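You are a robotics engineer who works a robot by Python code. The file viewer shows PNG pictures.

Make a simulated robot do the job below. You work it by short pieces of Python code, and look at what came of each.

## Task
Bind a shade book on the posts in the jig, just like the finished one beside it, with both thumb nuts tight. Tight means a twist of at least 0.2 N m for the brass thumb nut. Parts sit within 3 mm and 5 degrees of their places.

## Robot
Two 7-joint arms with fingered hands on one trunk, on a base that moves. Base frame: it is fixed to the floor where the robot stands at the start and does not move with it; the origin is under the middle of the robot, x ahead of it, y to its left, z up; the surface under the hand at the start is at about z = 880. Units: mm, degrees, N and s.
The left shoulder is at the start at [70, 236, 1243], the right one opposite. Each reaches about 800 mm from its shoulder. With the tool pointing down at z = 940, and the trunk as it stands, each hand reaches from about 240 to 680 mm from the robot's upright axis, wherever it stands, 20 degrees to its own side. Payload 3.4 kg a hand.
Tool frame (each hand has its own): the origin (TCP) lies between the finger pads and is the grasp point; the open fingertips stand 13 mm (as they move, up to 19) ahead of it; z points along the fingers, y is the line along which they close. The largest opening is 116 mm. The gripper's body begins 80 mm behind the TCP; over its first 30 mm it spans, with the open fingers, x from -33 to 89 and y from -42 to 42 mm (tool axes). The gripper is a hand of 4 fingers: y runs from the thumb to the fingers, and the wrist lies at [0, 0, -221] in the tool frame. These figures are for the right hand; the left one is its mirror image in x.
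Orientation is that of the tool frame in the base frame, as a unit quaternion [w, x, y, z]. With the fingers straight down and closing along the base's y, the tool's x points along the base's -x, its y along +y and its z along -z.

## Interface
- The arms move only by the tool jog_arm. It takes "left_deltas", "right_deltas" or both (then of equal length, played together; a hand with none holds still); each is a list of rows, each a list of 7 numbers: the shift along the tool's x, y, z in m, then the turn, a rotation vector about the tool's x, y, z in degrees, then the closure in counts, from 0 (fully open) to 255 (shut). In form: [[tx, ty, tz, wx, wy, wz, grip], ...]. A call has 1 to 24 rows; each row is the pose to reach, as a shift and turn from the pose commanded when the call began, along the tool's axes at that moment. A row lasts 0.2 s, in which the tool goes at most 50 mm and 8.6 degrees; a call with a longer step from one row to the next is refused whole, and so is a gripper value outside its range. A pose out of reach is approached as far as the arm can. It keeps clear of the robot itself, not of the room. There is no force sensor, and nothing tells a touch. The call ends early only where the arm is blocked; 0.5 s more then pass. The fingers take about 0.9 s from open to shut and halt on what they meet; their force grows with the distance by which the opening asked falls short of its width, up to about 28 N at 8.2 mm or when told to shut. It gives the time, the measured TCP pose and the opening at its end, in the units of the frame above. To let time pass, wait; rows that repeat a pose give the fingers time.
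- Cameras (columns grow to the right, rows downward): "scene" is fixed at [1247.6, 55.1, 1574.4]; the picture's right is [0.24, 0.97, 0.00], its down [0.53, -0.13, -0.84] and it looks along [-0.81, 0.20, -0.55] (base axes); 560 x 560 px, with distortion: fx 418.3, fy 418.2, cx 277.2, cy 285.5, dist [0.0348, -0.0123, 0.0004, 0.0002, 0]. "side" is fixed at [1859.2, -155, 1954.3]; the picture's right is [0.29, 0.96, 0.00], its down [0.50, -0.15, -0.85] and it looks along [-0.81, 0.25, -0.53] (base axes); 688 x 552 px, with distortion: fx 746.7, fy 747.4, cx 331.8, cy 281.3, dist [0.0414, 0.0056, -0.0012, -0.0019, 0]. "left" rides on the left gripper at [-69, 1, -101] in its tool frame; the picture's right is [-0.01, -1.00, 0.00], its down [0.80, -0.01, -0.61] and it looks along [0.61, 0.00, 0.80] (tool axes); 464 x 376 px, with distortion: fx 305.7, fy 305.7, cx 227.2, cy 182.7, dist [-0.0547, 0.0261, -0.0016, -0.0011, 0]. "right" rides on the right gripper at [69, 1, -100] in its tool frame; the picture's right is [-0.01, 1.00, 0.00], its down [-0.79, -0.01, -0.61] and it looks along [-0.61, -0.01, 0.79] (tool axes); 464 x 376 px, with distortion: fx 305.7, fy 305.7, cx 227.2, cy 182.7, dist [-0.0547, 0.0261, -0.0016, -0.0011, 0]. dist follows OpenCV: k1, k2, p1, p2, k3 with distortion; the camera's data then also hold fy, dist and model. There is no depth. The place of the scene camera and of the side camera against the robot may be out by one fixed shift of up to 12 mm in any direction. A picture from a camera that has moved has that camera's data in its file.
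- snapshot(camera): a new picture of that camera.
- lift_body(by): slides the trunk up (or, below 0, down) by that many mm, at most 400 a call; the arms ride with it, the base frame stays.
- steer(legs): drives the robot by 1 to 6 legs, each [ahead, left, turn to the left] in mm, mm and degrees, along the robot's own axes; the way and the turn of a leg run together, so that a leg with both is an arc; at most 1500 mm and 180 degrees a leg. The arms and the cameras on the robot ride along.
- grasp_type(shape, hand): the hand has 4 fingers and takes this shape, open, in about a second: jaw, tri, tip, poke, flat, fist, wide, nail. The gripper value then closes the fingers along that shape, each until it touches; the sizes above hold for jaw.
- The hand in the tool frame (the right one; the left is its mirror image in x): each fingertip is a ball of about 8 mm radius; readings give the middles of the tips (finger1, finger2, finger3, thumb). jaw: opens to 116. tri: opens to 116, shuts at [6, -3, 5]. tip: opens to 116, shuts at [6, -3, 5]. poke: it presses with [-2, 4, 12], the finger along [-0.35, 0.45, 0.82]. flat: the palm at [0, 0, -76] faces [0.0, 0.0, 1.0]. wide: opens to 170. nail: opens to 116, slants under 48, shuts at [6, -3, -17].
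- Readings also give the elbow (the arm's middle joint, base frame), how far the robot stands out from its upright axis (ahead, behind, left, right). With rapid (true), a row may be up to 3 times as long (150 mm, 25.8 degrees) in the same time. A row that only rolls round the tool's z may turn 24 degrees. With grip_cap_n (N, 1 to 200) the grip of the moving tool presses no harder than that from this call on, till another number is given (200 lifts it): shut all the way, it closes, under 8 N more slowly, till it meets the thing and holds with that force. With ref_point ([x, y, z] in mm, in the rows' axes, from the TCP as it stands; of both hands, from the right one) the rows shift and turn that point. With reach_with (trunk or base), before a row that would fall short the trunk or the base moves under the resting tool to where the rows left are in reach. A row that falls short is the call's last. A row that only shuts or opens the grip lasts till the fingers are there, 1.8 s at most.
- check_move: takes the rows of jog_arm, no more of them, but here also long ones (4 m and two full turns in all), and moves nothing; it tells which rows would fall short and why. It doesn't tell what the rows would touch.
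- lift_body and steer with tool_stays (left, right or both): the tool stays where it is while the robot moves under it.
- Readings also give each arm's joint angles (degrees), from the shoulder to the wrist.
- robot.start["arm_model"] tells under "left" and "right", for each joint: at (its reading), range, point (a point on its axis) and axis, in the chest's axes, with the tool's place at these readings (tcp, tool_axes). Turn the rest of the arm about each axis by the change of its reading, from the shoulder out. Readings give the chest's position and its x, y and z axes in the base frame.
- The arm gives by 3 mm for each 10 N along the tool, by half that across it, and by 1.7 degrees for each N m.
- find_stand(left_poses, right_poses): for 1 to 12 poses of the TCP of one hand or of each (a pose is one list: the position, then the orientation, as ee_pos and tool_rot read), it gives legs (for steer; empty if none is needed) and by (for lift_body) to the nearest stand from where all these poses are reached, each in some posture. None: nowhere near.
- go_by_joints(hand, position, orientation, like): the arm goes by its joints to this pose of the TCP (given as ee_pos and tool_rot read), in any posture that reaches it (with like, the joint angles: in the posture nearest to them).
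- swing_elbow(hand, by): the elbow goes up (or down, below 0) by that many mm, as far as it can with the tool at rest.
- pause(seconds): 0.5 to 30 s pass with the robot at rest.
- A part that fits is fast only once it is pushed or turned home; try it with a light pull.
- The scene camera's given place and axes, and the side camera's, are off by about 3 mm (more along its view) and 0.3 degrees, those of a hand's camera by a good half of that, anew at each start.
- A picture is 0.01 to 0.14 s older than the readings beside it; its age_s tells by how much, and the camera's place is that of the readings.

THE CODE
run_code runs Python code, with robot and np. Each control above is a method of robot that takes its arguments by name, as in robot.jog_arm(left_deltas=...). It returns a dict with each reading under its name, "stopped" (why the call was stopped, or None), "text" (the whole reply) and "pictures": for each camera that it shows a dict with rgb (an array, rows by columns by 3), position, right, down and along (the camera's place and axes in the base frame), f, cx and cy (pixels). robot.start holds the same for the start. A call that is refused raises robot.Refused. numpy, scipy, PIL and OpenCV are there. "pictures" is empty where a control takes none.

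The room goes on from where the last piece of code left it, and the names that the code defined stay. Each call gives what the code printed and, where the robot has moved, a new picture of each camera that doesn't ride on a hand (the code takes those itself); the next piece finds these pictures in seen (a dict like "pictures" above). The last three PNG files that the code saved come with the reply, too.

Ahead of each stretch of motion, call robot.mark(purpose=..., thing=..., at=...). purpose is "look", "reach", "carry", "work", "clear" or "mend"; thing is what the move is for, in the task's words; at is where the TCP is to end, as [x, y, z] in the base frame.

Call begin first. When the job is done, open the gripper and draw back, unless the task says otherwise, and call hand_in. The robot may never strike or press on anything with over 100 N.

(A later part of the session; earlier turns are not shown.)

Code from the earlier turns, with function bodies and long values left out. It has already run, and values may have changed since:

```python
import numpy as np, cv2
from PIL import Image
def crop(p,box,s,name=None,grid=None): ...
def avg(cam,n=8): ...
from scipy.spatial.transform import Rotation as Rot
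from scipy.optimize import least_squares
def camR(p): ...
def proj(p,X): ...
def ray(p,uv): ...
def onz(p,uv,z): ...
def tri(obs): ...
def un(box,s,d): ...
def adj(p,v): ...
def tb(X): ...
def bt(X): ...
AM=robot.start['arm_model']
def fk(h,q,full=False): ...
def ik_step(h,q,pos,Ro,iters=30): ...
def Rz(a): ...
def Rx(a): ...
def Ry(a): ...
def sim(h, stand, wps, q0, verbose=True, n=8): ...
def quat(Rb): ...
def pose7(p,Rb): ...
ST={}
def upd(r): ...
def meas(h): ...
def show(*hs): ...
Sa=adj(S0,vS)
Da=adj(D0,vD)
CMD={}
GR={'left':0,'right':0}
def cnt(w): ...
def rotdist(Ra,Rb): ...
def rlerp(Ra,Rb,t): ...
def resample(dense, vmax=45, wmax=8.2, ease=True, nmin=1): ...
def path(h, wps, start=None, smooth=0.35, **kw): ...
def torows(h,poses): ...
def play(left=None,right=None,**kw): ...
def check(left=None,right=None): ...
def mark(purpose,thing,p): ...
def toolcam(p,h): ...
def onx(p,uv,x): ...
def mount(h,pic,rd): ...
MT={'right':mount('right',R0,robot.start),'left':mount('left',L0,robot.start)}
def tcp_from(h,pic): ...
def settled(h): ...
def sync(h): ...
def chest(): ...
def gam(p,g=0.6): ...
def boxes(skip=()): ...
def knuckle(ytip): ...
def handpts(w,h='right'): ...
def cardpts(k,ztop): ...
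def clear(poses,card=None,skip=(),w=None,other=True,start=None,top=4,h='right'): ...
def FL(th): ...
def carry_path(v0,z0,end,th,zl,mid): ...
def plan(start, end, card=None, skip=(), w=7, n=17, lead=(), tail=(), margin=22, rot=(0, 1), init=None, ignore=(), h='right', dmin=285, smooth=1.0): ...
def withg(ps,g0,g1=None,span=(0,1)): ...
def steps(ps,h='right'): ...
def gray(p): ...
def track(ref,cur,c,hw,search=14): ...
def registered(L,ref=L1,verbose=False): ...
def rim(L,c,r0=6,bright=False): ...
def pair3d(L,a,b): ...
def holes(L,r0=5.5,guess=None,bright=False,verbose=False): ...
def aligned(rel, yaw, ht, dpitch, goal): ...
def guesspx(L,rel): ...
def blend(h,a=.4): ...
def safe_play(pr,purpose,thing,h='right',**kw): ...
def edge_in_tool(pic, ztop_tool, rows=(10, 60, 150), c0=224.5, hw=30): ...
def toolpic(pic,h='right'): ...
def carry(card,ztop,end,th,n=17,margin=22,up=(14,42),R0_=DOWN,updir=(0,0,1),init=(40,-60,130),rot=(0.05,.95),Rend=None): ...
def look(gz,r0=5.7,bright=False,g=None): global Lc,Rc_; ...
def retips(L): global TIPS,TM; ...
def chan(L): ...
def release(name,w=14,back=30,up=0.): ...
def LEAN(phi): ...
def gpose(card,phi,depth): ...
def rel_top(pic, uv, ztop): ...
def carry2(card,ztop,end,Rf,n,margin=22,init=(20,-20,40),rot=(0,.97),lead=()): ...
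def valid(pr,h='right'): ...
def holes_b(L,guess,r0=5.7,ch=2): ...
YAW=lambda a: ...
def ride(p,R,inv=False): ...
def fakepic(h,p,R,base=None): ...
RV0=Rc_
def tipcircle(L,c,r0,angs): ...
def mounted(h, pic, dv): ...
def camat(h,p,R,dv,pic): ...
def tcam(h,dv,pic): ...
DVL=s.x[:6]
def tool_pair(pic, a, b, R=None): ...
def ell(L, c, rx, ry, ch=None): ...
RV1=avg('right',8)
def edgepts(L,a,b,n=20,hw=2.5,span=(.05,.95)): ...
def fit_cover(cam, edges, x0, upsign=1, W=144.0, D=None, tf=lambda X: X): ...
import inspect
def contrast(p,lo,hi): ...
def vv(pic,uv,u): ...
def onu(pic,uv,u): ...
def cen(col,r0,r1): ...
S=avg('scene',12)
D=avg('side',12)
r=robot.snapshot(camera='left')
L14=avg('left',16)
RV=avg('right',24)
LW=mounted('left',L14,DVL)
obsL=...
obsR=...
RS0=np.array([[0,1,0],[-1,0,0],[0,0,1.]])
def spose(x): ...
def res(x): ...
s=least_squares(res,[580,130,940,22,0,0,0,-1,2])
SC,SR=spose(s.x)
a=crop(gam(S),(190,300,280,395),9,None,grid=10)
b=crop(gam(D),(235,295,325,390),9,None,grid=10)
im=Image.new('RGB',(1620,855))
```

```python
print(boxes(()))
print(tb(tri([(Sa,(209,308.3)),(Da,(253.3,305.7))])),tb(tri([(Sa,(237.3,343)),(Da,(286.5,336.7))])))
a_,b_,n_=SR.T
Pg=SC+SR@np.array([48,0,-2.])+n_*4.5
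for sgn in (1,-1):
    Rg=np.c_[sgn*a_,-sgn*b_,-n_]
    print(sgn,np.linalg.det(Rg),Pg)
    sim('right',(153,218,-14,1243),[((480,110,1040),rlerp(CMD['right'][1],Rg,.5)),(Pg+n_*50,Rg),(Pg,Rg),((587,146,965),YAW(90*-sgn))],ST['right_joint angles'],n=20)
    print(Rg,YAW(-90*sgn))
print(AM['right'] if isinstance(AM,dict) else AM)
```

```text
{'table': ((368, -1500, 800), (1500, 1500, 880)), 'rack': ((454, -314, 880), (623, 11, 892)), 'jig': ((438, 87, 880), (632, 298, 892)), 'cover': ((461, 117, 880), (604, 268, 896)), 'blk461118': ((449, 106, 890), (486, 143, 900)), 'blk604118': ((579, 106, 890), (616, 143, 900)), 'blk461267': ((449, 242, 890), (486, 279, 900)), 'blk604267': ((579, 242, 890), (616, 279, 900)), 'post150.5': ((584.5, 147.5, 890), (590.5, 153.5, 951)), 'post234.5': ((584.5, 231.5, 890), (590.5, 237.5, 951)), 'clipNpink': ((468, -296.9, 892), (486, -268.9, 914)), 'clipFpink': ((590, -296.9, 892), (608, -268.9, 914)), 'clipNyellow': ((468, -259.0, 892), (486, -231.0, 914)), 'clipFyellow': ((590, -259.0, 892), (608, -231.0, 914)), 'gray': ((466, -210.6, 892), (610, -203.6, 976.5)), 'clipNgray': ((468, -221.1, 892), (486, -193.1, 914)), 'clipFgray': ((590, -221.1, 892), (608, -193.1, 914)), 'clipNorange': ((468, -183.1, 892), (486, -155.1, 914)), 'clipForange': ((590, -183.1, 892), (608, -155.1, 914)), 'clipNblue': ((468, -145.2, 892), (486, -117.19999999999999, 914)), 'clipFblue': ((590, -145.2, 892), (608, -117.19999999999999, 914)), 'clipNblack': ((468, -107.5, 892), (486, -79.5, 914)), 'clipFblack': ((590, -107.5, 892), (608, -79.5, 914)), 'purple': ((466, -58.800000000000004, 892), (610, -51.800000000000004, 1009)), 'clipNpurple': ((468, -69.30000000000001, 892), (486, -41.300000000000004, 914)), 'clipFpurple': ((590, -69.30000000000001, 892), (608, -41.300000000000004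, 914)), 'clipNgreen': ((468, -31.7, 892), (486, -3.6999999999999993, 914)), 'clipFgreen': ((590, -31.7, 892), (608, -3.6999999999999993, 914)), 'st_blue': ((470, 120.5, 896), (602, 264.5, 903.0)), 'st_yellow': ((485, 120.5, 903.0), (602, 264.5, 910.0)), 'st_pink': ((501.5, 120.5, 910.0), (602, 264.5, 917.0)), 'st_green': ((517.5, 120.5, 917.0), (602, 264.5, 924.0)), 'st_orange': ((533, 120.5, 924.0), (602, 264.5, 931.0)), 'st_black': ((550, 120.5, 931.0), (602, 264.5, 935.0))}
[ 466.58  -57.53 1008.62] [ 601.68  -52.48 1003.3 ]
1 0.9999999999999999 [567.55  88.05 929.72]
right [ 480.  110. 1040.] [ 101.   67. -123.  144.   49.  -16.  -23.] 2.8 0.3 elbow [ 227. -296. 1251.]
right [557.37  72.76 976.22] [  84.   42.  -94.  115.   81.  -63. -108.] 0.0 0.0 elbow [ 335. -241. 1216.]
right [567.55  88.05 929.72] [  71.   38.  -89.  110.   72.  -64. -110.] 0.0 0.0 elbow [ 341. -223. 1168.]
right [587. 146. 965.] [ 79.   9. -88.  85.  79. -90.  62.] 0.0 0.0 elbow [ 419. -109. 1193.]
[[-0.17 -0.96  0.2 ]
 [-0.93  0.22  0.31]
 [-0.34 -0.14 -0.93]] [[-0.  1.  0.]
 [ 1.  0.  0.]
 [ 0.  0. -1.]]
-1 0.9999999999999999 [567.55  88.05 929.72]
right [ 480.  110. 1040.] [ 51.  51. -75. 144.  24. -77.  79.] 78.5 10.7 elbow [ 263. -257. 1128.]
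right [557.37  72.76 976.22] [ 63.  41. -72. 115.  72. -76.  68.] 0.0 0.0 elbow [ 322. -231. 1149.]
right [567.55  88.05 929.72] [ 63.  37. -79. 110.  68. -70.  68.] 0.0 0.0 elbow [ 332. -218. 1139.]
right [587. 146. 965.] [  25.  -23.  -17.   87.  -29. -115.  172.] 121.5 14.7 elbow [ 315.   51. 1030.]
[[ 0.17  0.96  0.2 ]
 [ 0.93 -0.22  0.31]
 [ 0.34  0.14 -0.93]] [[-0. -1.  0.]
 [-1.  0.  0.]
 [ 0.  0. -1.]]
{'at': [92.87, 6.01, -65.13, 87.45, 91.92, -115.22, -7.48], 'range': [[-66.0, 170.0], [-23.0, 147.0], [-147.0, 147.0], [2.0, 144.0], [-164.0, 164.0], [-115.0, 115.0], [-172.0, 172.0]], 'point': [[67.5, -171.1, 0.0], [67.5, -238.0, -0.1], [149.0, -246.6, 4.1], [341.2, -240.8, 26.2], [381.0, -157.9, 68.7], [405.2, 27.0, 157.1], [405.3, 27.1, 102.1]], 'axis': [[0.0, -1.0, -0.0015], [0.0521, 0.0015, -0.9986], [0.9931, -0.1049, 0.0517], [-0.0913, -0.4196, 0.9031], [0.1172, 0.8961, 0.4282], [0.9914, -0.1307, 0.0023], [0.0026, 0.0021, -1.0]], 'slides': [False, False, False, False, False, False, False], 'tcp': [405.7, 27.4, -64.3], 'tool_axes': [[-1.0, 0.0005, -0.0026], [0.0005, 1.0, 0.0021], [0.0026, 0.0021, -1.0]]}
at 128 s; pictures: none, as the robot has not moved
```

```python
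print(DVL, MT['right'], [tb(p['position']) for p in (RV0,RV1,RV)])
Rg=np.c_[a_,-b_,-n_]
Pg=SC+SR@np.array([49,0,-2.])+n_*5.5+np.array([1,-1.5,1.5])
Rs_=CMD['right'][1]
w0=CMD['right'][0]-221*Rs_[:,2]; Pp=Pg+n_*28; w1=Pp-221*Rg[:,2]
dense=[]
for t in np.linspace(0,1,61):
    tr=min(1,t/0.9); R=rlerp(Rs_,Rg,tr)
    # TCP path as a Bezier
    B_=[CMD['right'][0],np.array([500,110,1030.]),Pp+n_*70+np.array([0,15,0]),Pp]
    p=(1-t)**3*B_[0]+3*t*(1-t)**2*B_[1]+3*t*t*(1-t)*B_[2]+t**3*B_[3]
    dense.append((p,R,cnt(34)))
pr=resample(dense)
CMDl=CMD['left']
clear(pr,start=dense[0],top=6,h='right')
print(sim('right',(153,218,-14,1243),[(p,R) for p,R,g in pr],ST['right_joint angles'],n=2))
# clearance to the leaning strip
SPts=np.array([SC+SR@np.array([a,b,-2]) for a in np.linspace(-72,72,37) for b in(-10,0,10)])
for p,R,g in pr[::2]+pr[-1:]:
    H_=handpts(34,'right'); X=H_[:,:3]@R.T+p
    print(round((np.linalg.norm(X[:,None]-SPts[None],axis=2)-H_[:,3:4]-2).min()),end=' ')
print(robot.check_move(right_deltas=torows('right',pr[:24]))['text'])
```

```text
[-3.21 -1.24 -0.51 -0.03  0.14 -0.08] (array([  69.,    1., -100.]), array([[-0.01,  1.  ,  0.  ],
       [-0.79, -0.01, -0.61],
       [-0.61, -0.  ,  0.79]])) [array([344.04, 171.6 , 992.8 ]), array([344.81, 171.36, 993.9 ]), array([345.18, 172.61, 992.2 ])]
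19 rows; clearances [(('hand', 'purple'), (18.9, 19.0)), (('hand', 'st_black'), (21.5, 19.0)), (('hand', 'st_orange'), (23.6, 19.0)), (('hand', 'blk461118'), (29.2, 0.0)), (('hand', 'st_green'), (29.4, 19.0)), (('hand', 'jig'), (31.9, 0.0))]
right [465.49 144.86 979.7 ] [  61.   43. -128.  138.  -54.  -69.   99.] 0.0 0.0 elbow [ 294. -239. 1124.]
right [471.47 138.99 987.09] [  58.   52. -120.  140.  -53.  -55.   91.] 0.0 0.0 elbow [ 261. -260. 1131.]
right [477.55 133.15 993.5 ] [  57.   58. -114.  141.  -49.  -44.   82.] 0.0 0.0 elbow [ 239. -273. 1143.]
right [483.69 127.39 998.96] [  59.   62. -110.  142.  -42.  -35.   73.] 0.0 0.0 elbow [ 227. -282. 1155.]
right [ 489.87  121.75 1003.44] [  62.   65. -108.  142.  -33.  -27.   62.] 0.0 0.0 elbow [ 221. -287. 1169.]
right [ 496.05  116.26 1006.97] [  69.   66. -109.  141.  -21.  -20.   49.] 0.0 0.0 elbow [ 223. -291. 1185.]
right [ 502.19  110.97 1009.55] [  79.   66. -115.  139.   -6.  -15.   34.] 0.0 0.0 elbow [ 231. -293. 1206.]
right [ 508.26  105.9  1011.17] [  92.   63. -123.  137.    9.  -11.   19.] 0.0 0.0 elbow [ 244. -291. 1233.]
right [ 514.21  101.11 1011.85] [ 105.   59. -133.  135.   22.   -8.    6.] 0.0 0.0 elbow [ 261. -284. 1265.]
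right [ 520.03   96.61 1011.59] [ 116.   52. -141.  132.   32.   -3.   -3.] 0.0 0.0 elbow [ 280. -270. 1303.]
right [ 525.66   92.46 1010.38] [ 124.   44. -147.  130.   33.    1.   -3.] 2.6 0.3 elbow [ 297. -247. 1340.]
right [ 531.08   88.69 1008.24] [ 129.   37. -147.  128.   17.    5.   11.] 26.0 3.3 elbow [ 310. -225. 1366.]
right [ 536.25   85.34 1005.16] [ 130.   34. -147.  125.  -10.    7.   35.] 23.1 2.9 elbow [ 317. -212. 1376.]
right [ 541.14   82.45 1001.15] [ 129.   33. -147.  123.  -36.   12.   56.] 0.0 0.0 elbow [ 323. -209. 1374.]
right [545.7   80.04 996.22] [ 125.   34. -141.  120.  -57.   19.   69.] 0.0 0.0 elbow [ 328. -213. 1361.]
right [549.91  78.17 990.36] [ 117.   38. -131.  118.  -74.   30.   76.] 0.0 0.0 elbow [ 332. -226. 1331.]
right [553.74  76.87 983.58] [ 110.   38. -123.  117.  -83.   40.   76.] 0.0 0.0 elbow [ 339. -229. 1306.]
right [557.13  76.18 975.88] [ 104.   37. -117.  115.  -89.   48.   74.] 0.0 0.0 elbow [ 348. -226. 1288.]
right [562.48  76.76 957.85] [  98.   37. -113.  113.  -93.   50.   73.] 0.0 0.0 elbow [ 351. -227. 1263.]
27.382005293085943
81 72 69 70 64 59 57 52 45 23 23 every row is in reach
right fingertips at the last pose, as now bent (base frame): [[494.0, 221.0, 942.0], [489.0, 256.0, 955.0], [541.0, 260.0, 962.0], [545.0, 224.0, 949.0]]
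at 128 s; pictures: scene, side
```

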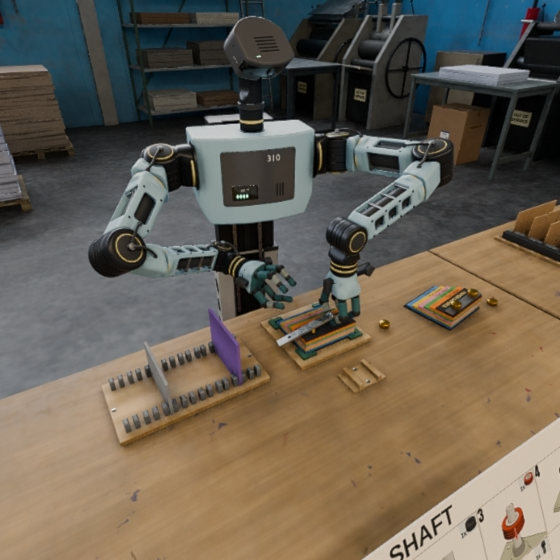

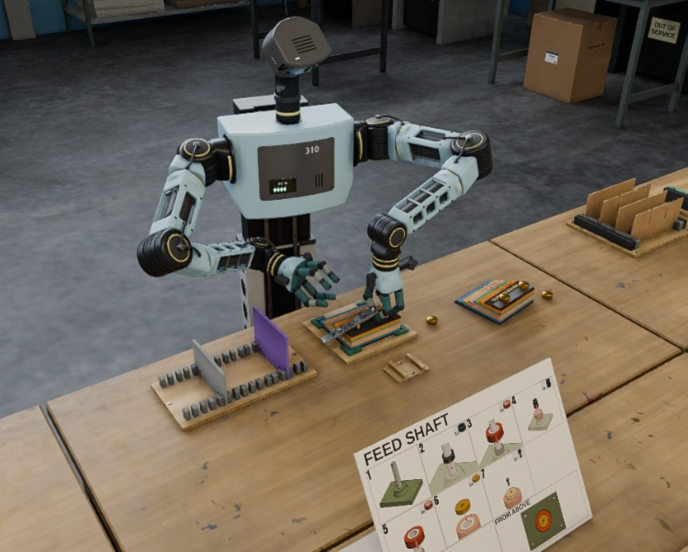

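```python
Rgm=np.c_[-a_,b_,-n_]
def mk(sgn,B1,B2,tp=.7,t0=0.0):
    dense=[]
    for t in np.linspace(0,1,81):
        tr=min(1,t/tp); tr=np.sin(tr*np.pi/2); ro=np.clip((t-t0)/(0.93-t0),0,1)
        R=rlerp(Rs_,Rgm,tr)@Rz(sgn*180*ro)
        B_=[CMD['right'][0],np.array(B1,float),np.array(B2,float),Pp]
        p=(1-t)**3*B_[0]+3*t*(1-t)**2*B_[1]+3*t*t*(1-t)*B_[2]+t**3*B_[3]
        dense.append((p,R,cnt(34)))
    return dense
for sgn in (1,-1):
    dense=mk(sgn,(520,105,1010),Pp+n_*75+np.array([10,25,0]))
    pr=resample(dense,wmax=8.4)
    clear(pr,start=dense[0],top=6,h='right')
    print(sim('right',(153,218,-14,1243),[(p,R) for p,R,g in pr[1::2]+pr[-1:]],ST['right_joint angles'],n=4))
```

```text
29 rows; clearances [(('hand', 'purple'), (18.9, 29.0)), (('hand', 'st_black'), (21.5, 29.0)), (('hand', 'st_orange'), (23.6, 29.0)), (('hand', 'blk461118'), (29.2, 0.0)), (('hand', 'st_green'), (29.4, 29.0)), (('hand', 'jig'), (31.9, 0.0))]
right [469.22 142.98 979.17] [  52.   46. -116.  141.  -44.  -68.  104.] 0.0 0.0 elbow [ 270. -239. 1104.]
right [478.01 136.44 984.34] [  44.   49. -101.  144.  -28.  -65.  104.] 5.6 0.7 elbow [ 247. -243. 1093.]
right [486.52 130.14 989.16] [ 39.  49. -88. 144. -11. -66. 107.] 21.0 2.7 elbow [ 240. -241. 1086.]
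right [494.79 124.04 993.55] [ 36.  46. -76. 144.   6. -71. 112.] 19.1 2.5 elbow [ 242. -233. 1076.]
right [502.84 118.14 997.48] [ 32.  42. -64. 144.  20. -78. 117.] 2.2 0.3 elbow [ 247. -218. 1063.]
right [ 510.7   112.41 1000.81] [ 30.  36. -55. 141.  30. -85. 124.] 0.0 0.0 elbow [ 256. -199. 1048.]
right [ 518.37  106.85 1003.44] [ 30.  30. -48. 136.  37. -93. 133.] 0.0 0.0 elbow [ 267. -178. 1038.]
right [ 525.85  101.47 1005.15] [ 30.  25. -44. 131.  42. -99. 145.] 0.0 0.0 elbow [ 280. -161. 1033.]
right [ 533.12   96.28 1005.67] [  30.   20.  -39.  126.   44. -105.  156.] 0.0 0.0 elbow [ 289. -142. 1027.]
right [ 540.13   91.35 1004.56] [  28.   13.  -33.  122.   41. -112.  165.] 0.0 0.0 elbow [ 293. -109. 1015.]
right [ 546.75   86.76 1001.23] [  24.    4.  -27.  119.   33. -115.  172.] 9.4 2.6 elbow [ 291.  -69. 1004.]
right [552.68  82.74 994.92] [  18.  -10.  -18.  117.   15. -115.  172.] 29.5 7.7 elbow [281.   1. 998.]
right [557.35  79.69 985.44] [  14.  -23.  -11.  116.   -3. -115.  172.] 27.7 7.2 elbow [ 273.   59. 1008.]
right [560.68  77.67 972.55] [  12.  -23.   -6.  114.  -13. -115.  172.] 64.4 12.9 elbow [ 267.   58. 1005.]
right [562.48  76.76 957.85] [  11.  -23.   -5.  113.  -13. -115.  172.] 63.5 12.4 elbow [ 261.   59. 1002.]
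64.41970991494497
21 rows; clearances [(('hand', 'purple'), (18.9, 21.0)), (('hand', 'st_black'), (21.5, 21.0)), (('hand', 'st_orange'), (23.6, 21.0)), (('hand', 'blk461118'), (29.2, 0.0)), (('hand', 'st_green'), (29.4, 21.0)), (('hand', 'jig'), (31.9, 0.0))]
right [474.76 138.85 982.46] [  59.   45. -117.  144.  -34.  -70.   83.] 0.0 0.0 elbow [ 289. -240. 1122.]
right [489.87 127.66 990.98] [  63.   47. -105.  144.   -3.  -69.   60.] 22.3 2.8 elbow [ 295. -248. 1143.]
right [504.06 117.25 998.03] [ 72.  46. -97. 144.  27. -67.  40.] 0.0 0.0 elbow [ 310. -250. 1176.]
right [ 517.19  107.7  1003.09] [ 79.  45. -93. 137.  51. -65.  16.] 0.0 0.0 elbow [ 321. -249. 1202.]
right [ 528.93   99.27 1005.53] [ 83.  44. -91. 129.  67. -65.  -9.] 0.0 0.0 elbow [ 329. -245. 1214.]
right [ 538.83   92.25 1004.92] [ 83.  42. -90. 122.  77. -67. -32.] 0.0 0.0 elbow [ 335. -241. 1216.]
right [ 546.69   86.79 1001.27] [ 82.  42. -89. 119.  80. -68. -53.] 0.0 0.0 elbow [ 337. -238. 1213.]
right [552.71  82.72 994.88] [ 81.  41. -88. 117.  80. -68. -72.] 0.0 0.0 elbow [ 337. -238. 1208.]
right [557.36  79.68 985.41] [ 79.  41. -88. 115.  79. -67. -90.] 0.0 0.0 elbow [ 337. -237. 1202.]
right [560.68  77.67 972.54] [  78.   41.  -89.  114.   78.  -66. -107.] 0.0 0.0 elbow [ 336. -236. 1196.]
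right [562.48  76.76 957.85] [  75.   41.  -89.  113.   76.  -65. -110.] 0.0 0.0 elbow [ 335. -234. 1186.]
22.331704254843693
at 128 s; pictures: none, as the robot has not moved
```

```python
dense=mk(-1,(560,105,1000),Pp+n_*70+np.array([15,25,0]),tp=.9)
pr=resample(dense,wmax=8.4)
clear(pr,start=dense[0],top=6,h='right')
w=sim('right',(153,218,-14,1243),[(p,R) for p,R,g in pr[1::2]+pr[-1:]],ST['right_joint angles'],n=4); print(w)
ds=[]
for p,R,g in pr:
    H_=handpts(34,'right'); X=H_[:,:3]@R.T+p
    ds.append(round((np.linalg.norm(X[:,None]-SPts[None],axis=2)-H_[:,3:4]-2).min()))
print(ds, valid(pr,'right'))
if w<1.5 and min(ds)>15 and valid(pr,'right'):
    safe_play(pr,'mend','metal strip',h='right')
    L15=avg('left',8); R8=avg('right',12)
    crop(gam(L15),(0,0,464,376),2,'a.png',grid=20); crop(gam(R8),(0,0,464,376),2,'b.png',grid=20); show()
```

```text
21 rows; clearances [(('hand', 'purple'), (18.9, 21.0)), (('hand', 'st_black'), (21.5, 21.0)), (('hand', 'st_orange'), (23.6, 21.0)), (('hand', 'blk461118'), (29.2, 0.0)), (('hand', 'st_green'), (29.4, 21.0)), (('hand', 'jig'), (31.9, 0.0))]
right [482.98 138.7  980.55] [  59.   45. -118.  141.  -37.  -68.   83.] 0.0 0.0 elbow [ 289. -240. 1122.]
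right [504.93 127.49 987.28] [  62.   47. -106.  144.  -11.  -65.   60.] 0.0 0.0 elbow [ 291. -248. 1138.]
right [522.54 117.32 993.07] [  69.   47. -100.  142.   13.  -64.   39.] 0.0 0.0 elbow [ 305. -250. 1165.]
right [536.24 108.19 997.44] [ 76.  46. -97. 137.  35. -62.  17.] 0.0 0.0 elbow [ 316. -250. 1191.]
right [546.44 100.18 999.88] [ 81.  45. -95. 131.  53. -61.  -6.] 0.0 0.0 elbow [ 325. -247. 1208.]
right [553.59  93.34 999.91] [ 83.  43. -93. 125.  65. -62. -30.] 0.0 0.0 elbow [ 331. -244. 1215.]
right [558.21  87.74 997.18] [ 83.  42. -91. 120.  74. -64. -52.] 0.0 0.0 elbow [ 336. -240. 1215.]
right [560.87  83.36 991.51] [ 82.  41. -90. 117.  78. -66. -72.] 0.0 0.0 elbow [ 338. -237. 1211.]
right [562.15  80.14 982.91] [ 80.  41. -89. 115.  79. -66. -90.] 0.0 0.0 elbow [ 339. -235. 1205.]
right [562.54  77.98 971.48] [  78.   41.  -89.  114.   78.  -66. -107.] 0.0 0.0 elbow [ 338. -235. 1198.]
right [562.48  76.76 957.85] [  76.   41.  -89.  113.   76.  -65. -110.] 0.0 0.0 elbow [ 336. -234. 1188.]
0.01803295296836707
[78, 67, 59, 54, 52, 52, 52, 50, 50, 51, 52, 54, 54, 54, 52, 50, 46, 43, 38, 34, 23] True
right at [563.04  76.11 957.8 ] err [ 0.56 -0.65 -0.05] roterr [-0.23 -0.06  0.03] open 33.5 q [107.9, 33.5, -124.3, 114.1, 91.7, -40.8, -105.4] t 133.2
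left [587.2  224.08 949.2 ] x [-0.007, -1.0, 0.0] z [0.0, 0.0, -1.0] open 0.0 q [98.7, 35.9, -112.8, 109.8, -89.3, 71.1, 85.9] elb [ 538.78  507.08 1271.4 ]
right [563.04  76.11 957.8 ] x [-0.166, -0.927, -0.337] z [0.204, 0.302, -0.931] open 33.5 q [107.9, 33.5, -124.3, 114.1, 91.7, -40.8, -105.4] elb [ 360.61 -211.78 1305.3 ]
t 133.2 stopped None chest [ 155.05  216.89 1244.6 ]
at 133 s; pictures: scene, side, a.png, b.png
```

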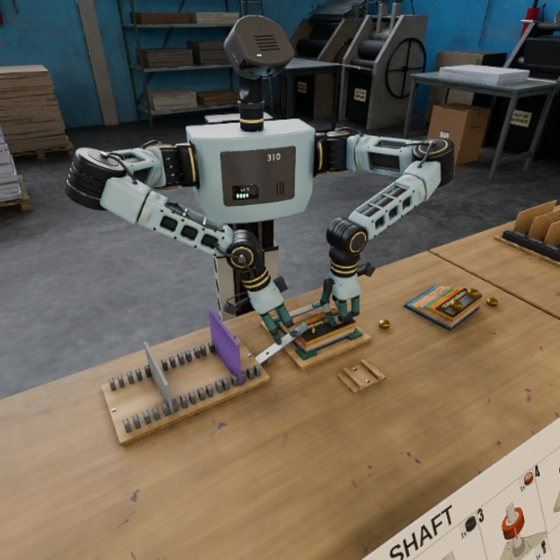

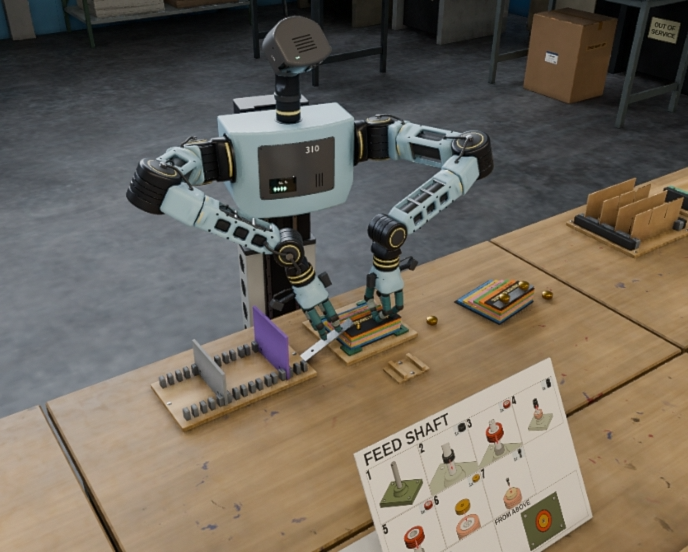

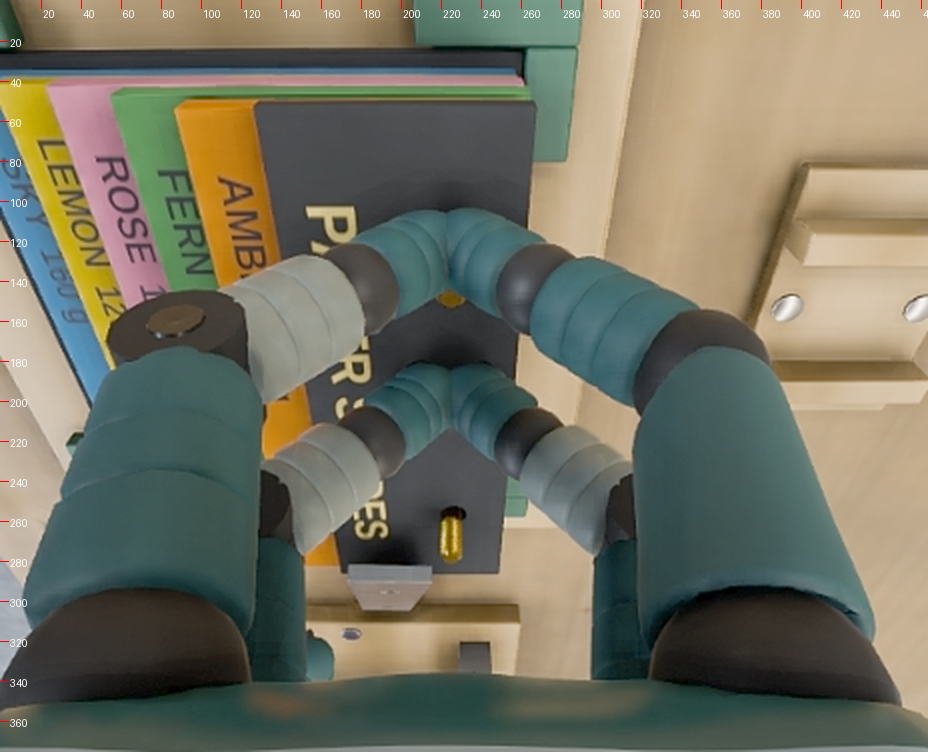

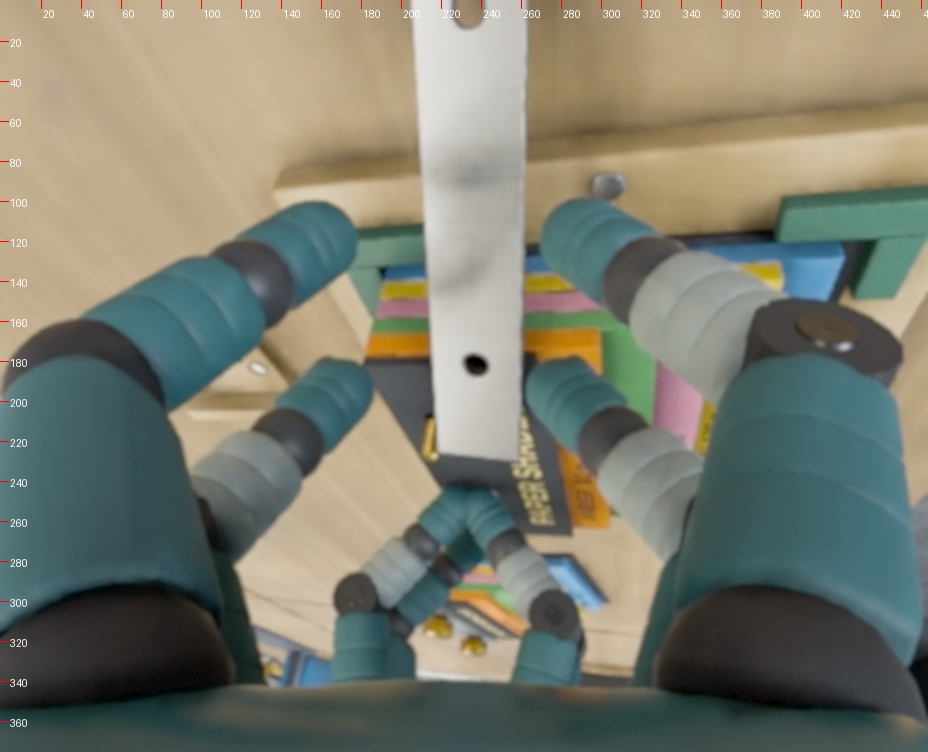

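```python
L15=avg('left',16); R8=avg('right',24); S=avg('scene',12); D=avg('side',12)
a=crop(gam(R8),(195,0,275,40),10,None,grid=10); b=crop(gam(R8),(195,160,275,240),10,None,grid=10)
im=Image.new('RGB',(800,1200)); im.paste(a,(0,0)); im.paste(b,(0,400)); im.save('a.png')
crop(gam(L15),(160,245,250,320),10,'b.png',grid=10)
a=crop(gam(S),(235,295,345,385),8,None,grid=10); b=crop(gam(D),(280,295,390,385),8,None,grid=10)
im=Image.new('RGB',(1760,720)); im.paste(a,(0,0)); im.paste(b,(880,0)); im.save('c.png')
```

```text
at 133 s; pictures: a.png, b.png, c.png
```

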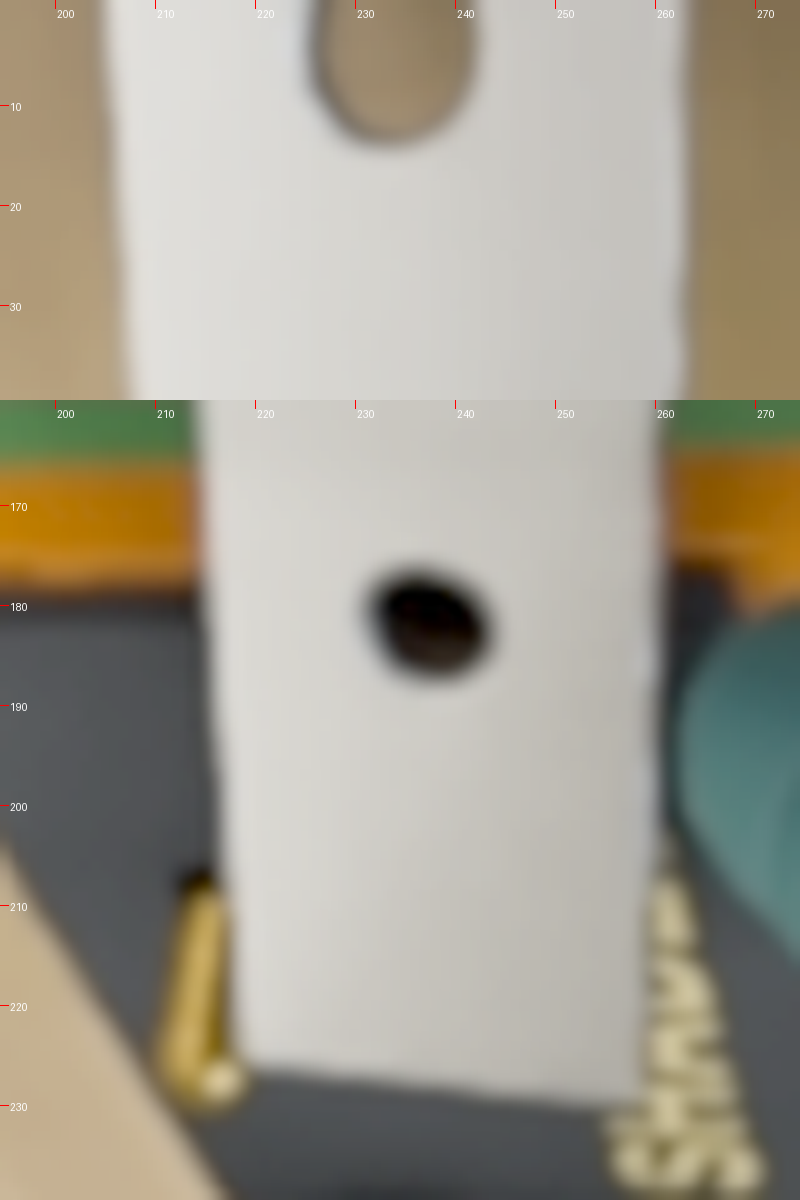

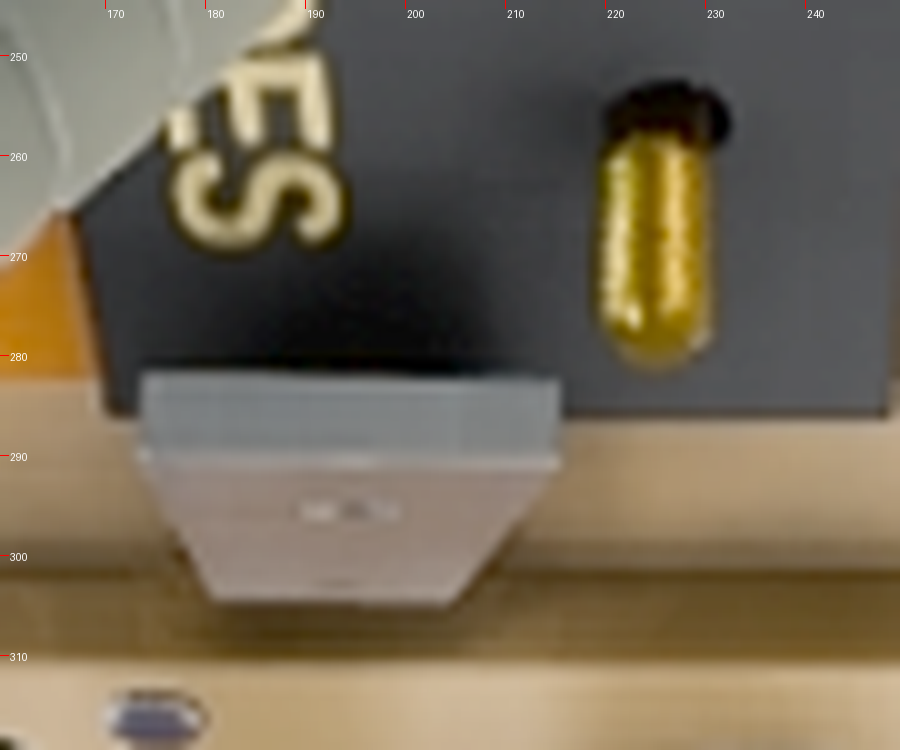

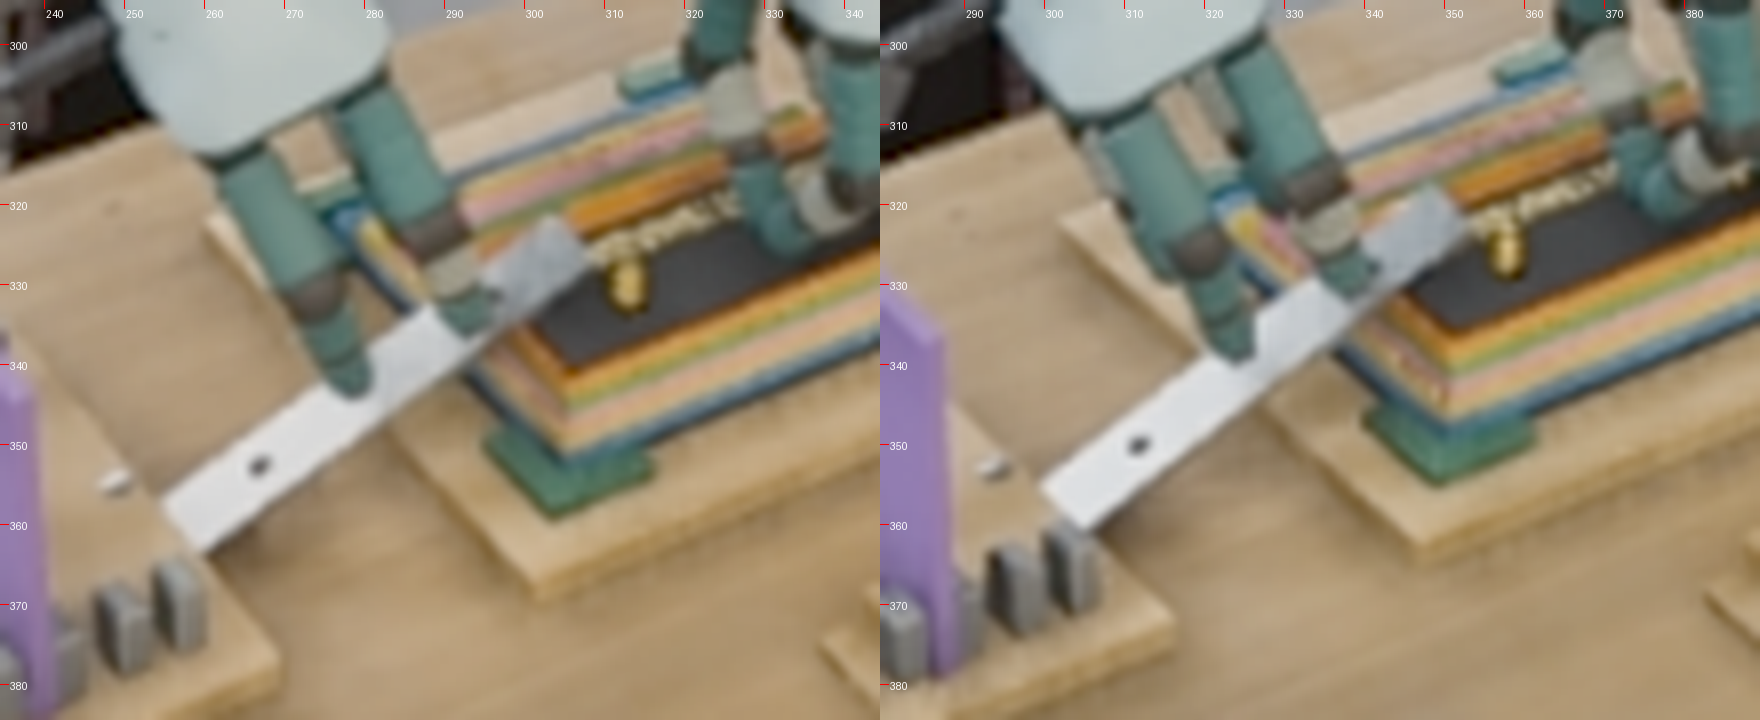

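```python
LW=mounted('left',L15,DVL)
def sidepts(pic,a,b,n=14): return edgepts(pic,a,b,n,hw=3)
eL=sidepts(R8,(205,0),(217.8,224),24); eR=sidepts(R8,(263.5,0),(259,228),24); eE=sidepts(R8,(222,226.3),(252,229.5),8)
print(np.round(eL[::4],1),np.round(eR[::4],1),eE[[0,-1]])
qR=tcam('right',np.zeros(6),R8)
def strip_res(x,cam,eL,eR,ends,holes,Wd=24.):
    c=x[:3]; R=Rot.from_rotvec(np.radians(x[3:6])).as_matrix(); o=[]
    def loc(uv):
        o_,d=ray(cam,uv); o_=R.T@(o_-c); d=R.T@d; return o_+d*(0-o_[2])/d[2]
    for uv in eL: o.append(loc(uv)[1]+x[6]/2)
    for uv in eR: o.append(loc(uv)[1]-x[6]/2)
    for X_,pts in ends:
        for uv in pts: o.append((loc(uv)[0]-X_)*.7)
    for X_,uv in holes: o+=list((loc(uv)[:2]-[X_,0])*2)
    return np.r_[o,(x[6]-Wd)*1.,x[3]*.01]
s=least_squares(strip_res,[5,2,35,0,0,0,24],args=(qR,eL,eR,[(-72,eE)],[(-42,(237.3,182.0)),(42,(233.9,4.5))]),loss='soft_l1',f_scale=.2)
print(s.x,np.sqrt(np.mean(s.fun**2)))
pr_,Rr_=settled('right'); pr_=(pr_+meas('right')[0])/2
print('centre',pr_+Rr_@s.x[:3],'\n',Rr_@Rot.from_rotvec(np.radians(s.x[3:6])).as_matrix())
obsL=[((-72,-12,0),(173.3,290.3)),((-72,12,0),(215.7,290.8)),((-72,-12,-4),(173.7,281.6)),((-72,12,-4),(215.6,282.4)),((-42,0,0),(194.4,295.5)),((42,0,0),(193,302.7)),((72,-12,0),(181,304.6)),((72,12,0),(204.7,304.9))]
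obsR=[((-42,0,0),(237.3,182)),((42,0,0),(233.9,4.5)),((-72,12,0),(218,226)),((-72,-12,0),(259,230.3))]
RV=R8
s2=least_squares(res,[570,80,915,22,0,0,0,-1,2]); print(s2.x, np.round(s2.fun,1))
SC,SR=spose(s2.x); print(SC,'\n',SR)
for P in [(-72,0,-4),(-42,0,-4),(72,-12,-4),(72,12,-4)]: print(P,SC+SR@np.array(P,float))
print(ST['right_fingertips'])
```

```text
[[205.8  11.2]
 [207.8  46.3]
 [209.8  81.3]
 [211.7 116.4]
 [214.2 151.4]
 [215.7 186.5]] [[262.8  11.4]
 [262.2  47.1]
 [262.3  82.8]
 [261.4 118.5]
 [260.7 154.2]
 [260.3 189.8]] [[223.49 226.53]
 [250.47 229.62]]
[ 10.12   4.71  39.31 -12.34 -10.85  -2.63  24.7 ] 0.2216944696203302
centre [564.75  80.49 916.69] 
 [[-0.1  -0.99  0.02]
 [-0.86  0.1   0.51]
 [-0.51  0.04 -0.86]]
[564.29  81.11 916.95  27.52   1.55  -6.21  -0.13  -1.02   2.01] [ 0.  -0.5  0.2 -0.3  0.1  0.8  0.4  0.8 -0.4 -0.8 -0.2  0.  -0.6 -0.1 -0.1 -0.1  0.3  1.2 -0.6 -0.2  0.8 -0.7 -0.2 -0.4 -0.1 -0.   0. ]
[564.29  81.11 916.95] 
 [[-0.11  0.99  0.  ]
 [-0.88 -0.1  -0.46]
 [-0.46 -0.05  0.89]]
(-72, 0, -4) [572.24 146.41 946.5 ]
(-42, 0, -4) [568.92 119.97 932.71]
(72, -12, -4) [544.4   20.69 880.92]
(72, 12, -4) [568.25  18.34 879.68]
[[18.5, 25.0, 5.8], [-18.5, 25.2, 4.8], [-18.5, -24.6, 4.5], [18.6, -24.3, 4.4]]
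at 133 s; pictures: none, as the robot has not moved
```

```python
from scipy.ndimage import map_coordinates as mc
def tipedge(pic,c,r,angs):
    im=pic['rgb'].astype(np.float32); im=255*(im/255)**.6; out=[]
    for a in np.radians(angs):
        d=np.array([np.cos(a),np.sin(a)]); rr=np.arange(r-4,r+4.01,.1)
        pr_=np.stack([mc(im[...,k],[c[1]+rr*d[1],c[0]+rr*d[0]],order=1) for k in range(3)],1)
        g=np.convolve(np.linalg.norm(np.gradient(pr_,axis=0),axis=1),np.ones(11)/11,'same'); out.append(np.array(c)+rr[g.argmax()]*d)
    return np.array(out)
TE=[tipedge(R8,(156.5,121),21,np.arange(-105,50,8)),tipedge(R8,(168,196),17.5,np.arange(-105,40,8)),tipedge(R8,(291.5,119.5),21,np.arange(135,285,8)),tipedge(R8,(279.5,196),17.5,np.arange(140,285,8))]
TP=[np.array(p,float) for p in [(18.7,-24.7,4.9),(-18.7,-24.7,4.9),(18.7,24.8,4.9),(-18.7,24.8,4.9)]]
def rt(x):
    cam=tcam('right',np.r_[x[:3],0,0,0],R8); o=[]
    for P,E_ in zip(TP,TE):
        for uv in E_:
            o_,d=ray(cam,uv); o.append(np.linalg.norm(np.cross(P-o_,d))-x[3])
    return np.array(o)
s3=least_squares(rt,[0,0,0,8],loss='soft_l1',f_scale=.15); print(s3.x,np.sqrt(np.mean(s3.fun**2)))
im=crop(gam(R8),(120,85,330,235),5); from PIL import ImageDraw; d=ImageDraw.Draw(im)
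for E_ in TE:
    for u,v in E_: X,Y=(u+.5-120)*5,(v+.5-85)*5; d.ellipse([X-2,Y-2,X+2,Y+2],fill=(255,0,0))
im.save('a.png')
```

```text
[ 1.3   1.31 -1.73  7.76] 0.5686773865369475
at 133 s; pictures: a.png
```

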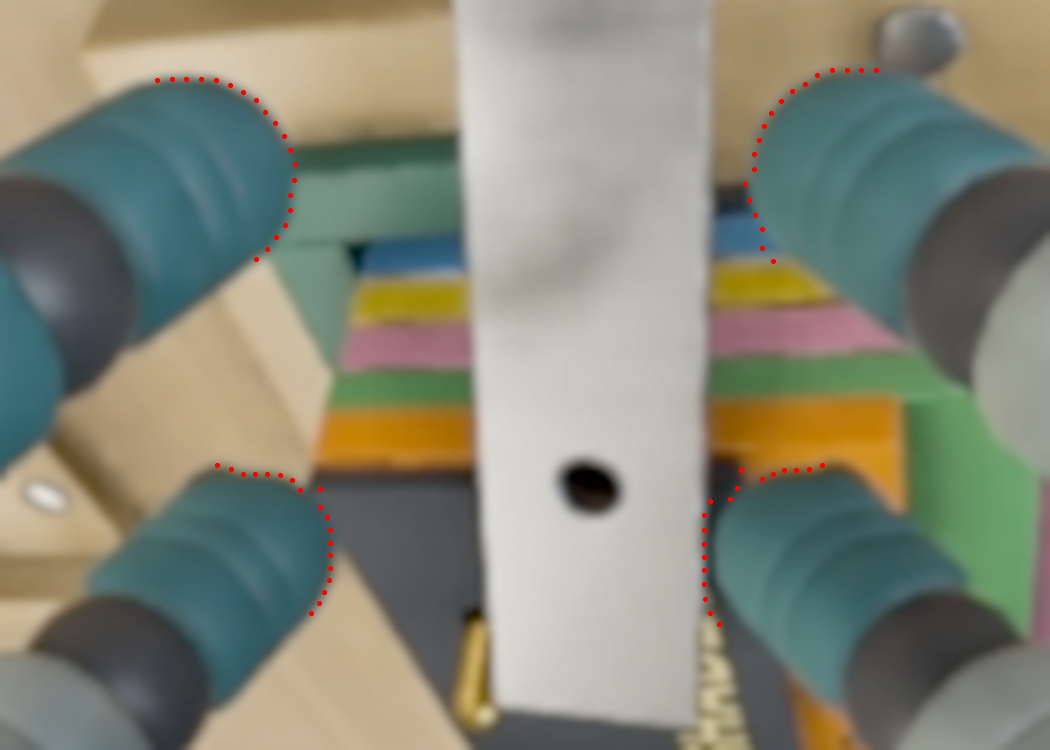

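```python
def tipedge2(pic,c,r,angs):
    im=pic['rgb'].astype(np.float32); im=255*(im/255)**.6; T_=(im[...,1]+im[...,2])/2-im[...,0]; out=[]
    for a in np.radians(angs):
        d=np.array([np.cos(a),np.sin(a)]); rr=np.arange(r-4,r+4.01,.1)
        g=np.convolve(-np.gradient(mc(T_,[c[1]+rr*d[1],c[0]+rr*d[0]],order=1)),np.ones(11)/11,'same'); out.append(np.array(c)+rr[g.argmax()]*d)
    return np.array(out)
TE=[tipedge2(R8,(156.5,121),21,np.arange(-105,0,8)),tipedge2(R8,(168,196),17.5,np.arange(-105,40,8)),tipedge2(R8,(291.5,119.5),21,np.arange(180,285,8)),tipedge2(R8,(279.5,196),17.5,np.arange(140,275,8))]
s3=least_squares(rt,[0,0,0,8],loss='soft_l1',f_scale=.15); print(s3.x,np.sqrt(np.mean(s3.fun**2)))
im=crop(gam(R8),(120,85,330,235),5); d=ImageDraw.Draw(im)
for E_ in TE:
    for u,v in E_: X,Y=(u+.5-120)*5,(v+.5-85)*5; d.ellipse([X-2,Y-2,X+2,Y+2],fill=(255,0,0))
im.save('a.png')
DVR=np.r_[s3.x[:3],0,0,0]
RW=mounted('right',R8,DVR); RV=RW
s2=least_squares(res,[570,80,915,22,0,0,0,-1,2]); print(s2.x, np.round(s2.fun,1))
SC,SR=spose(s2.x); OFF=s2.x[6:9]
pt,Rt=tcp_from('right',R8); print(pt,meas('right')[0],CMD['right'][0]); print('strip in tool',Rt.T@(SC+OFF-pt),'\n',Rt.T@SR)
```

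```text
[ 1.47  1.27 -1.74  7.51] 0.3777462832692747
[564.16  80.43 916.53  27.52   1.54  -6.23  -1.71  -1.67   3.08] [ 0.1 -0.5  0.1 -0.3  0.2  0.9  0.3  0.9 -0.4 -0.7 -0.2  0.  -0.7 -0.2 -0.2 -0.1  0.2  1.  -0.7  0.2  0.7 -0.9 -0.3 -0.6 -1.1 -0.4  0.7]
[562.87  77.75 956.9 ] [563.04  76.11 957.8 ] [562.48  76.76 957.85]
strip in tool [11.72  5.8  34.94] 
 [[ 0.99 -0.06  0.13]
 [-0.03 -0.97 -0.23]
 [ 0.14  0.22 -0.97]]
at 133 s; pictures: a.png
```

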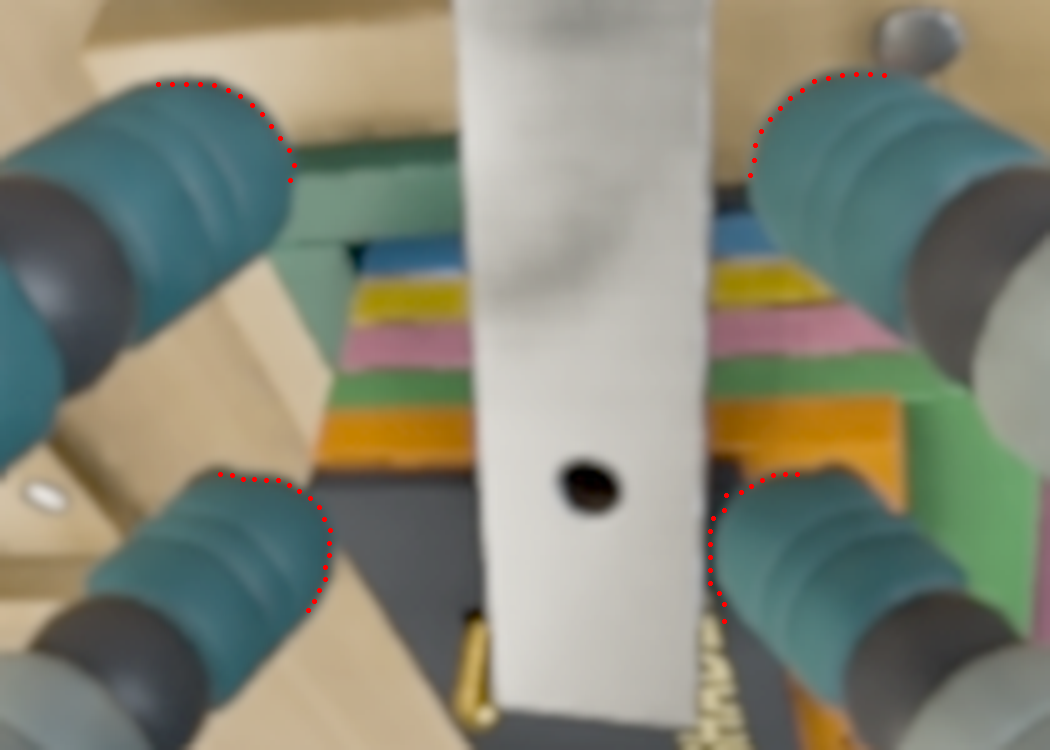

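```python
a_,b_,n_=SR.T
Rg=np.c_[a_,-b_,-n_]; Rg=Rot.from_rotvec(np.radians(-1.0)*b_*np.sign(np.cross(b_,a_)[2]*-1)).as_matrix()@Rg
print('tool x',Rg[:,0],'strip a',a_)
pc,Rc=CMD['right']
Pw=SC+OFF+SR@np.array([-9,0,-2.])+n_*5.0
Pg=pc+(Pw-pt)
pr=path('right',[(pc+(Pg-pc)*.55+np.array([0,1,3.]),rlerp(Rc,Rg,.85),cnt(34)),(Pg,Rg,cnt(34))],vmax=14,wmax=7)
def camcorner(p,R): return p+R@np.array([89,0,-107.])
for p,R,g in pr: print(p,camcorner(p,R))
clear(pr,start=(pc,Rc,GR['right']),top=6,h='right')
SPts=np.array([SC+OFF+SR@np.array([a,b,-2]) for a in np.linspace(-72,72,73) for b in(-10,0,10)])
for p,R,g in pr:
    H_=handpts(34,'right'); X=H_[:,:3]@R.T+p
    print(round((np.linalg.norm(X[:,None]-SPts[None],axis=2)-H_[:,3:4]-2).min(),1),end=' ')
```

```text
tool x [-0.11 -0.89 -0.44] strip a [-0.11 -0.88 -0.46]
[562.58  78.37 953.53] [ 533.22  -40.41 1019.85]
[562.76  81.11 945.86] [ 545.42  -42.99 1006.42]
[562.97  83.47 933.18] [551.96 -43.02 990.19]
[563.06  84.3  927.36] [553.44 -42.66 983.54]
4 rows; clearances [(('hand', 'purple'), (6.6, 2.7)), (('hand', 'st_orange'), (6.7, 4.0)), (('hand', 'st_green'), (9.0, 4.0)), (('hand', 'st_black'), (9.5, 4.0)), (('hand', 'st_pink'), (13.4, 4.0)), (('hand', 'st_yellow'), (18.9, 4.0))]
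15.9 12.8 6.0 4.7
at 133 s; pictures: none, as the robot has not moved
```

```python
Pg=Pg-2*a_
pr=path('right',[(pc+(Pg-pc)*.55+np.array([0,2,3.]),rlerp(Rc,Rg,.85),cnt(34)),(Pg,Rg,cnt(34))],vmax=14,wmax=7)
safe_play(pr,'mend','metal strip',h='right')
L16=avg('left',12); R9=avg('right',16); S=avg('scene',8); D=avg('side',8)
crop(gam(L16),(140,255,250,335),10,'a.png',grid=10); crop(gam(R9),(0,0,464,376),2,'b.png',grid=20)
a=crop(gam(S),(205,285,335,385),6,None,grid=10); b=crop(gam(D),(250,285,380,385),6,None,grid=10)
im=Image.new('RGB',(1560,600)); im.paste(a,(0,0)); im.paste(b,(780,0)); im.save('c.png')
```

```text
right at [565.56  86.11 925.9 ] err [ 2.27  0.04 -2.38] roterr [-0.22  0.09 -0.14] open 33.5 q [96.0, 32.7, -117.9, 99.7, 113.6, -45.9, -135.1] t 134.6
at 135 s; pictures: scene, side, a.png, b.png, c.png
```

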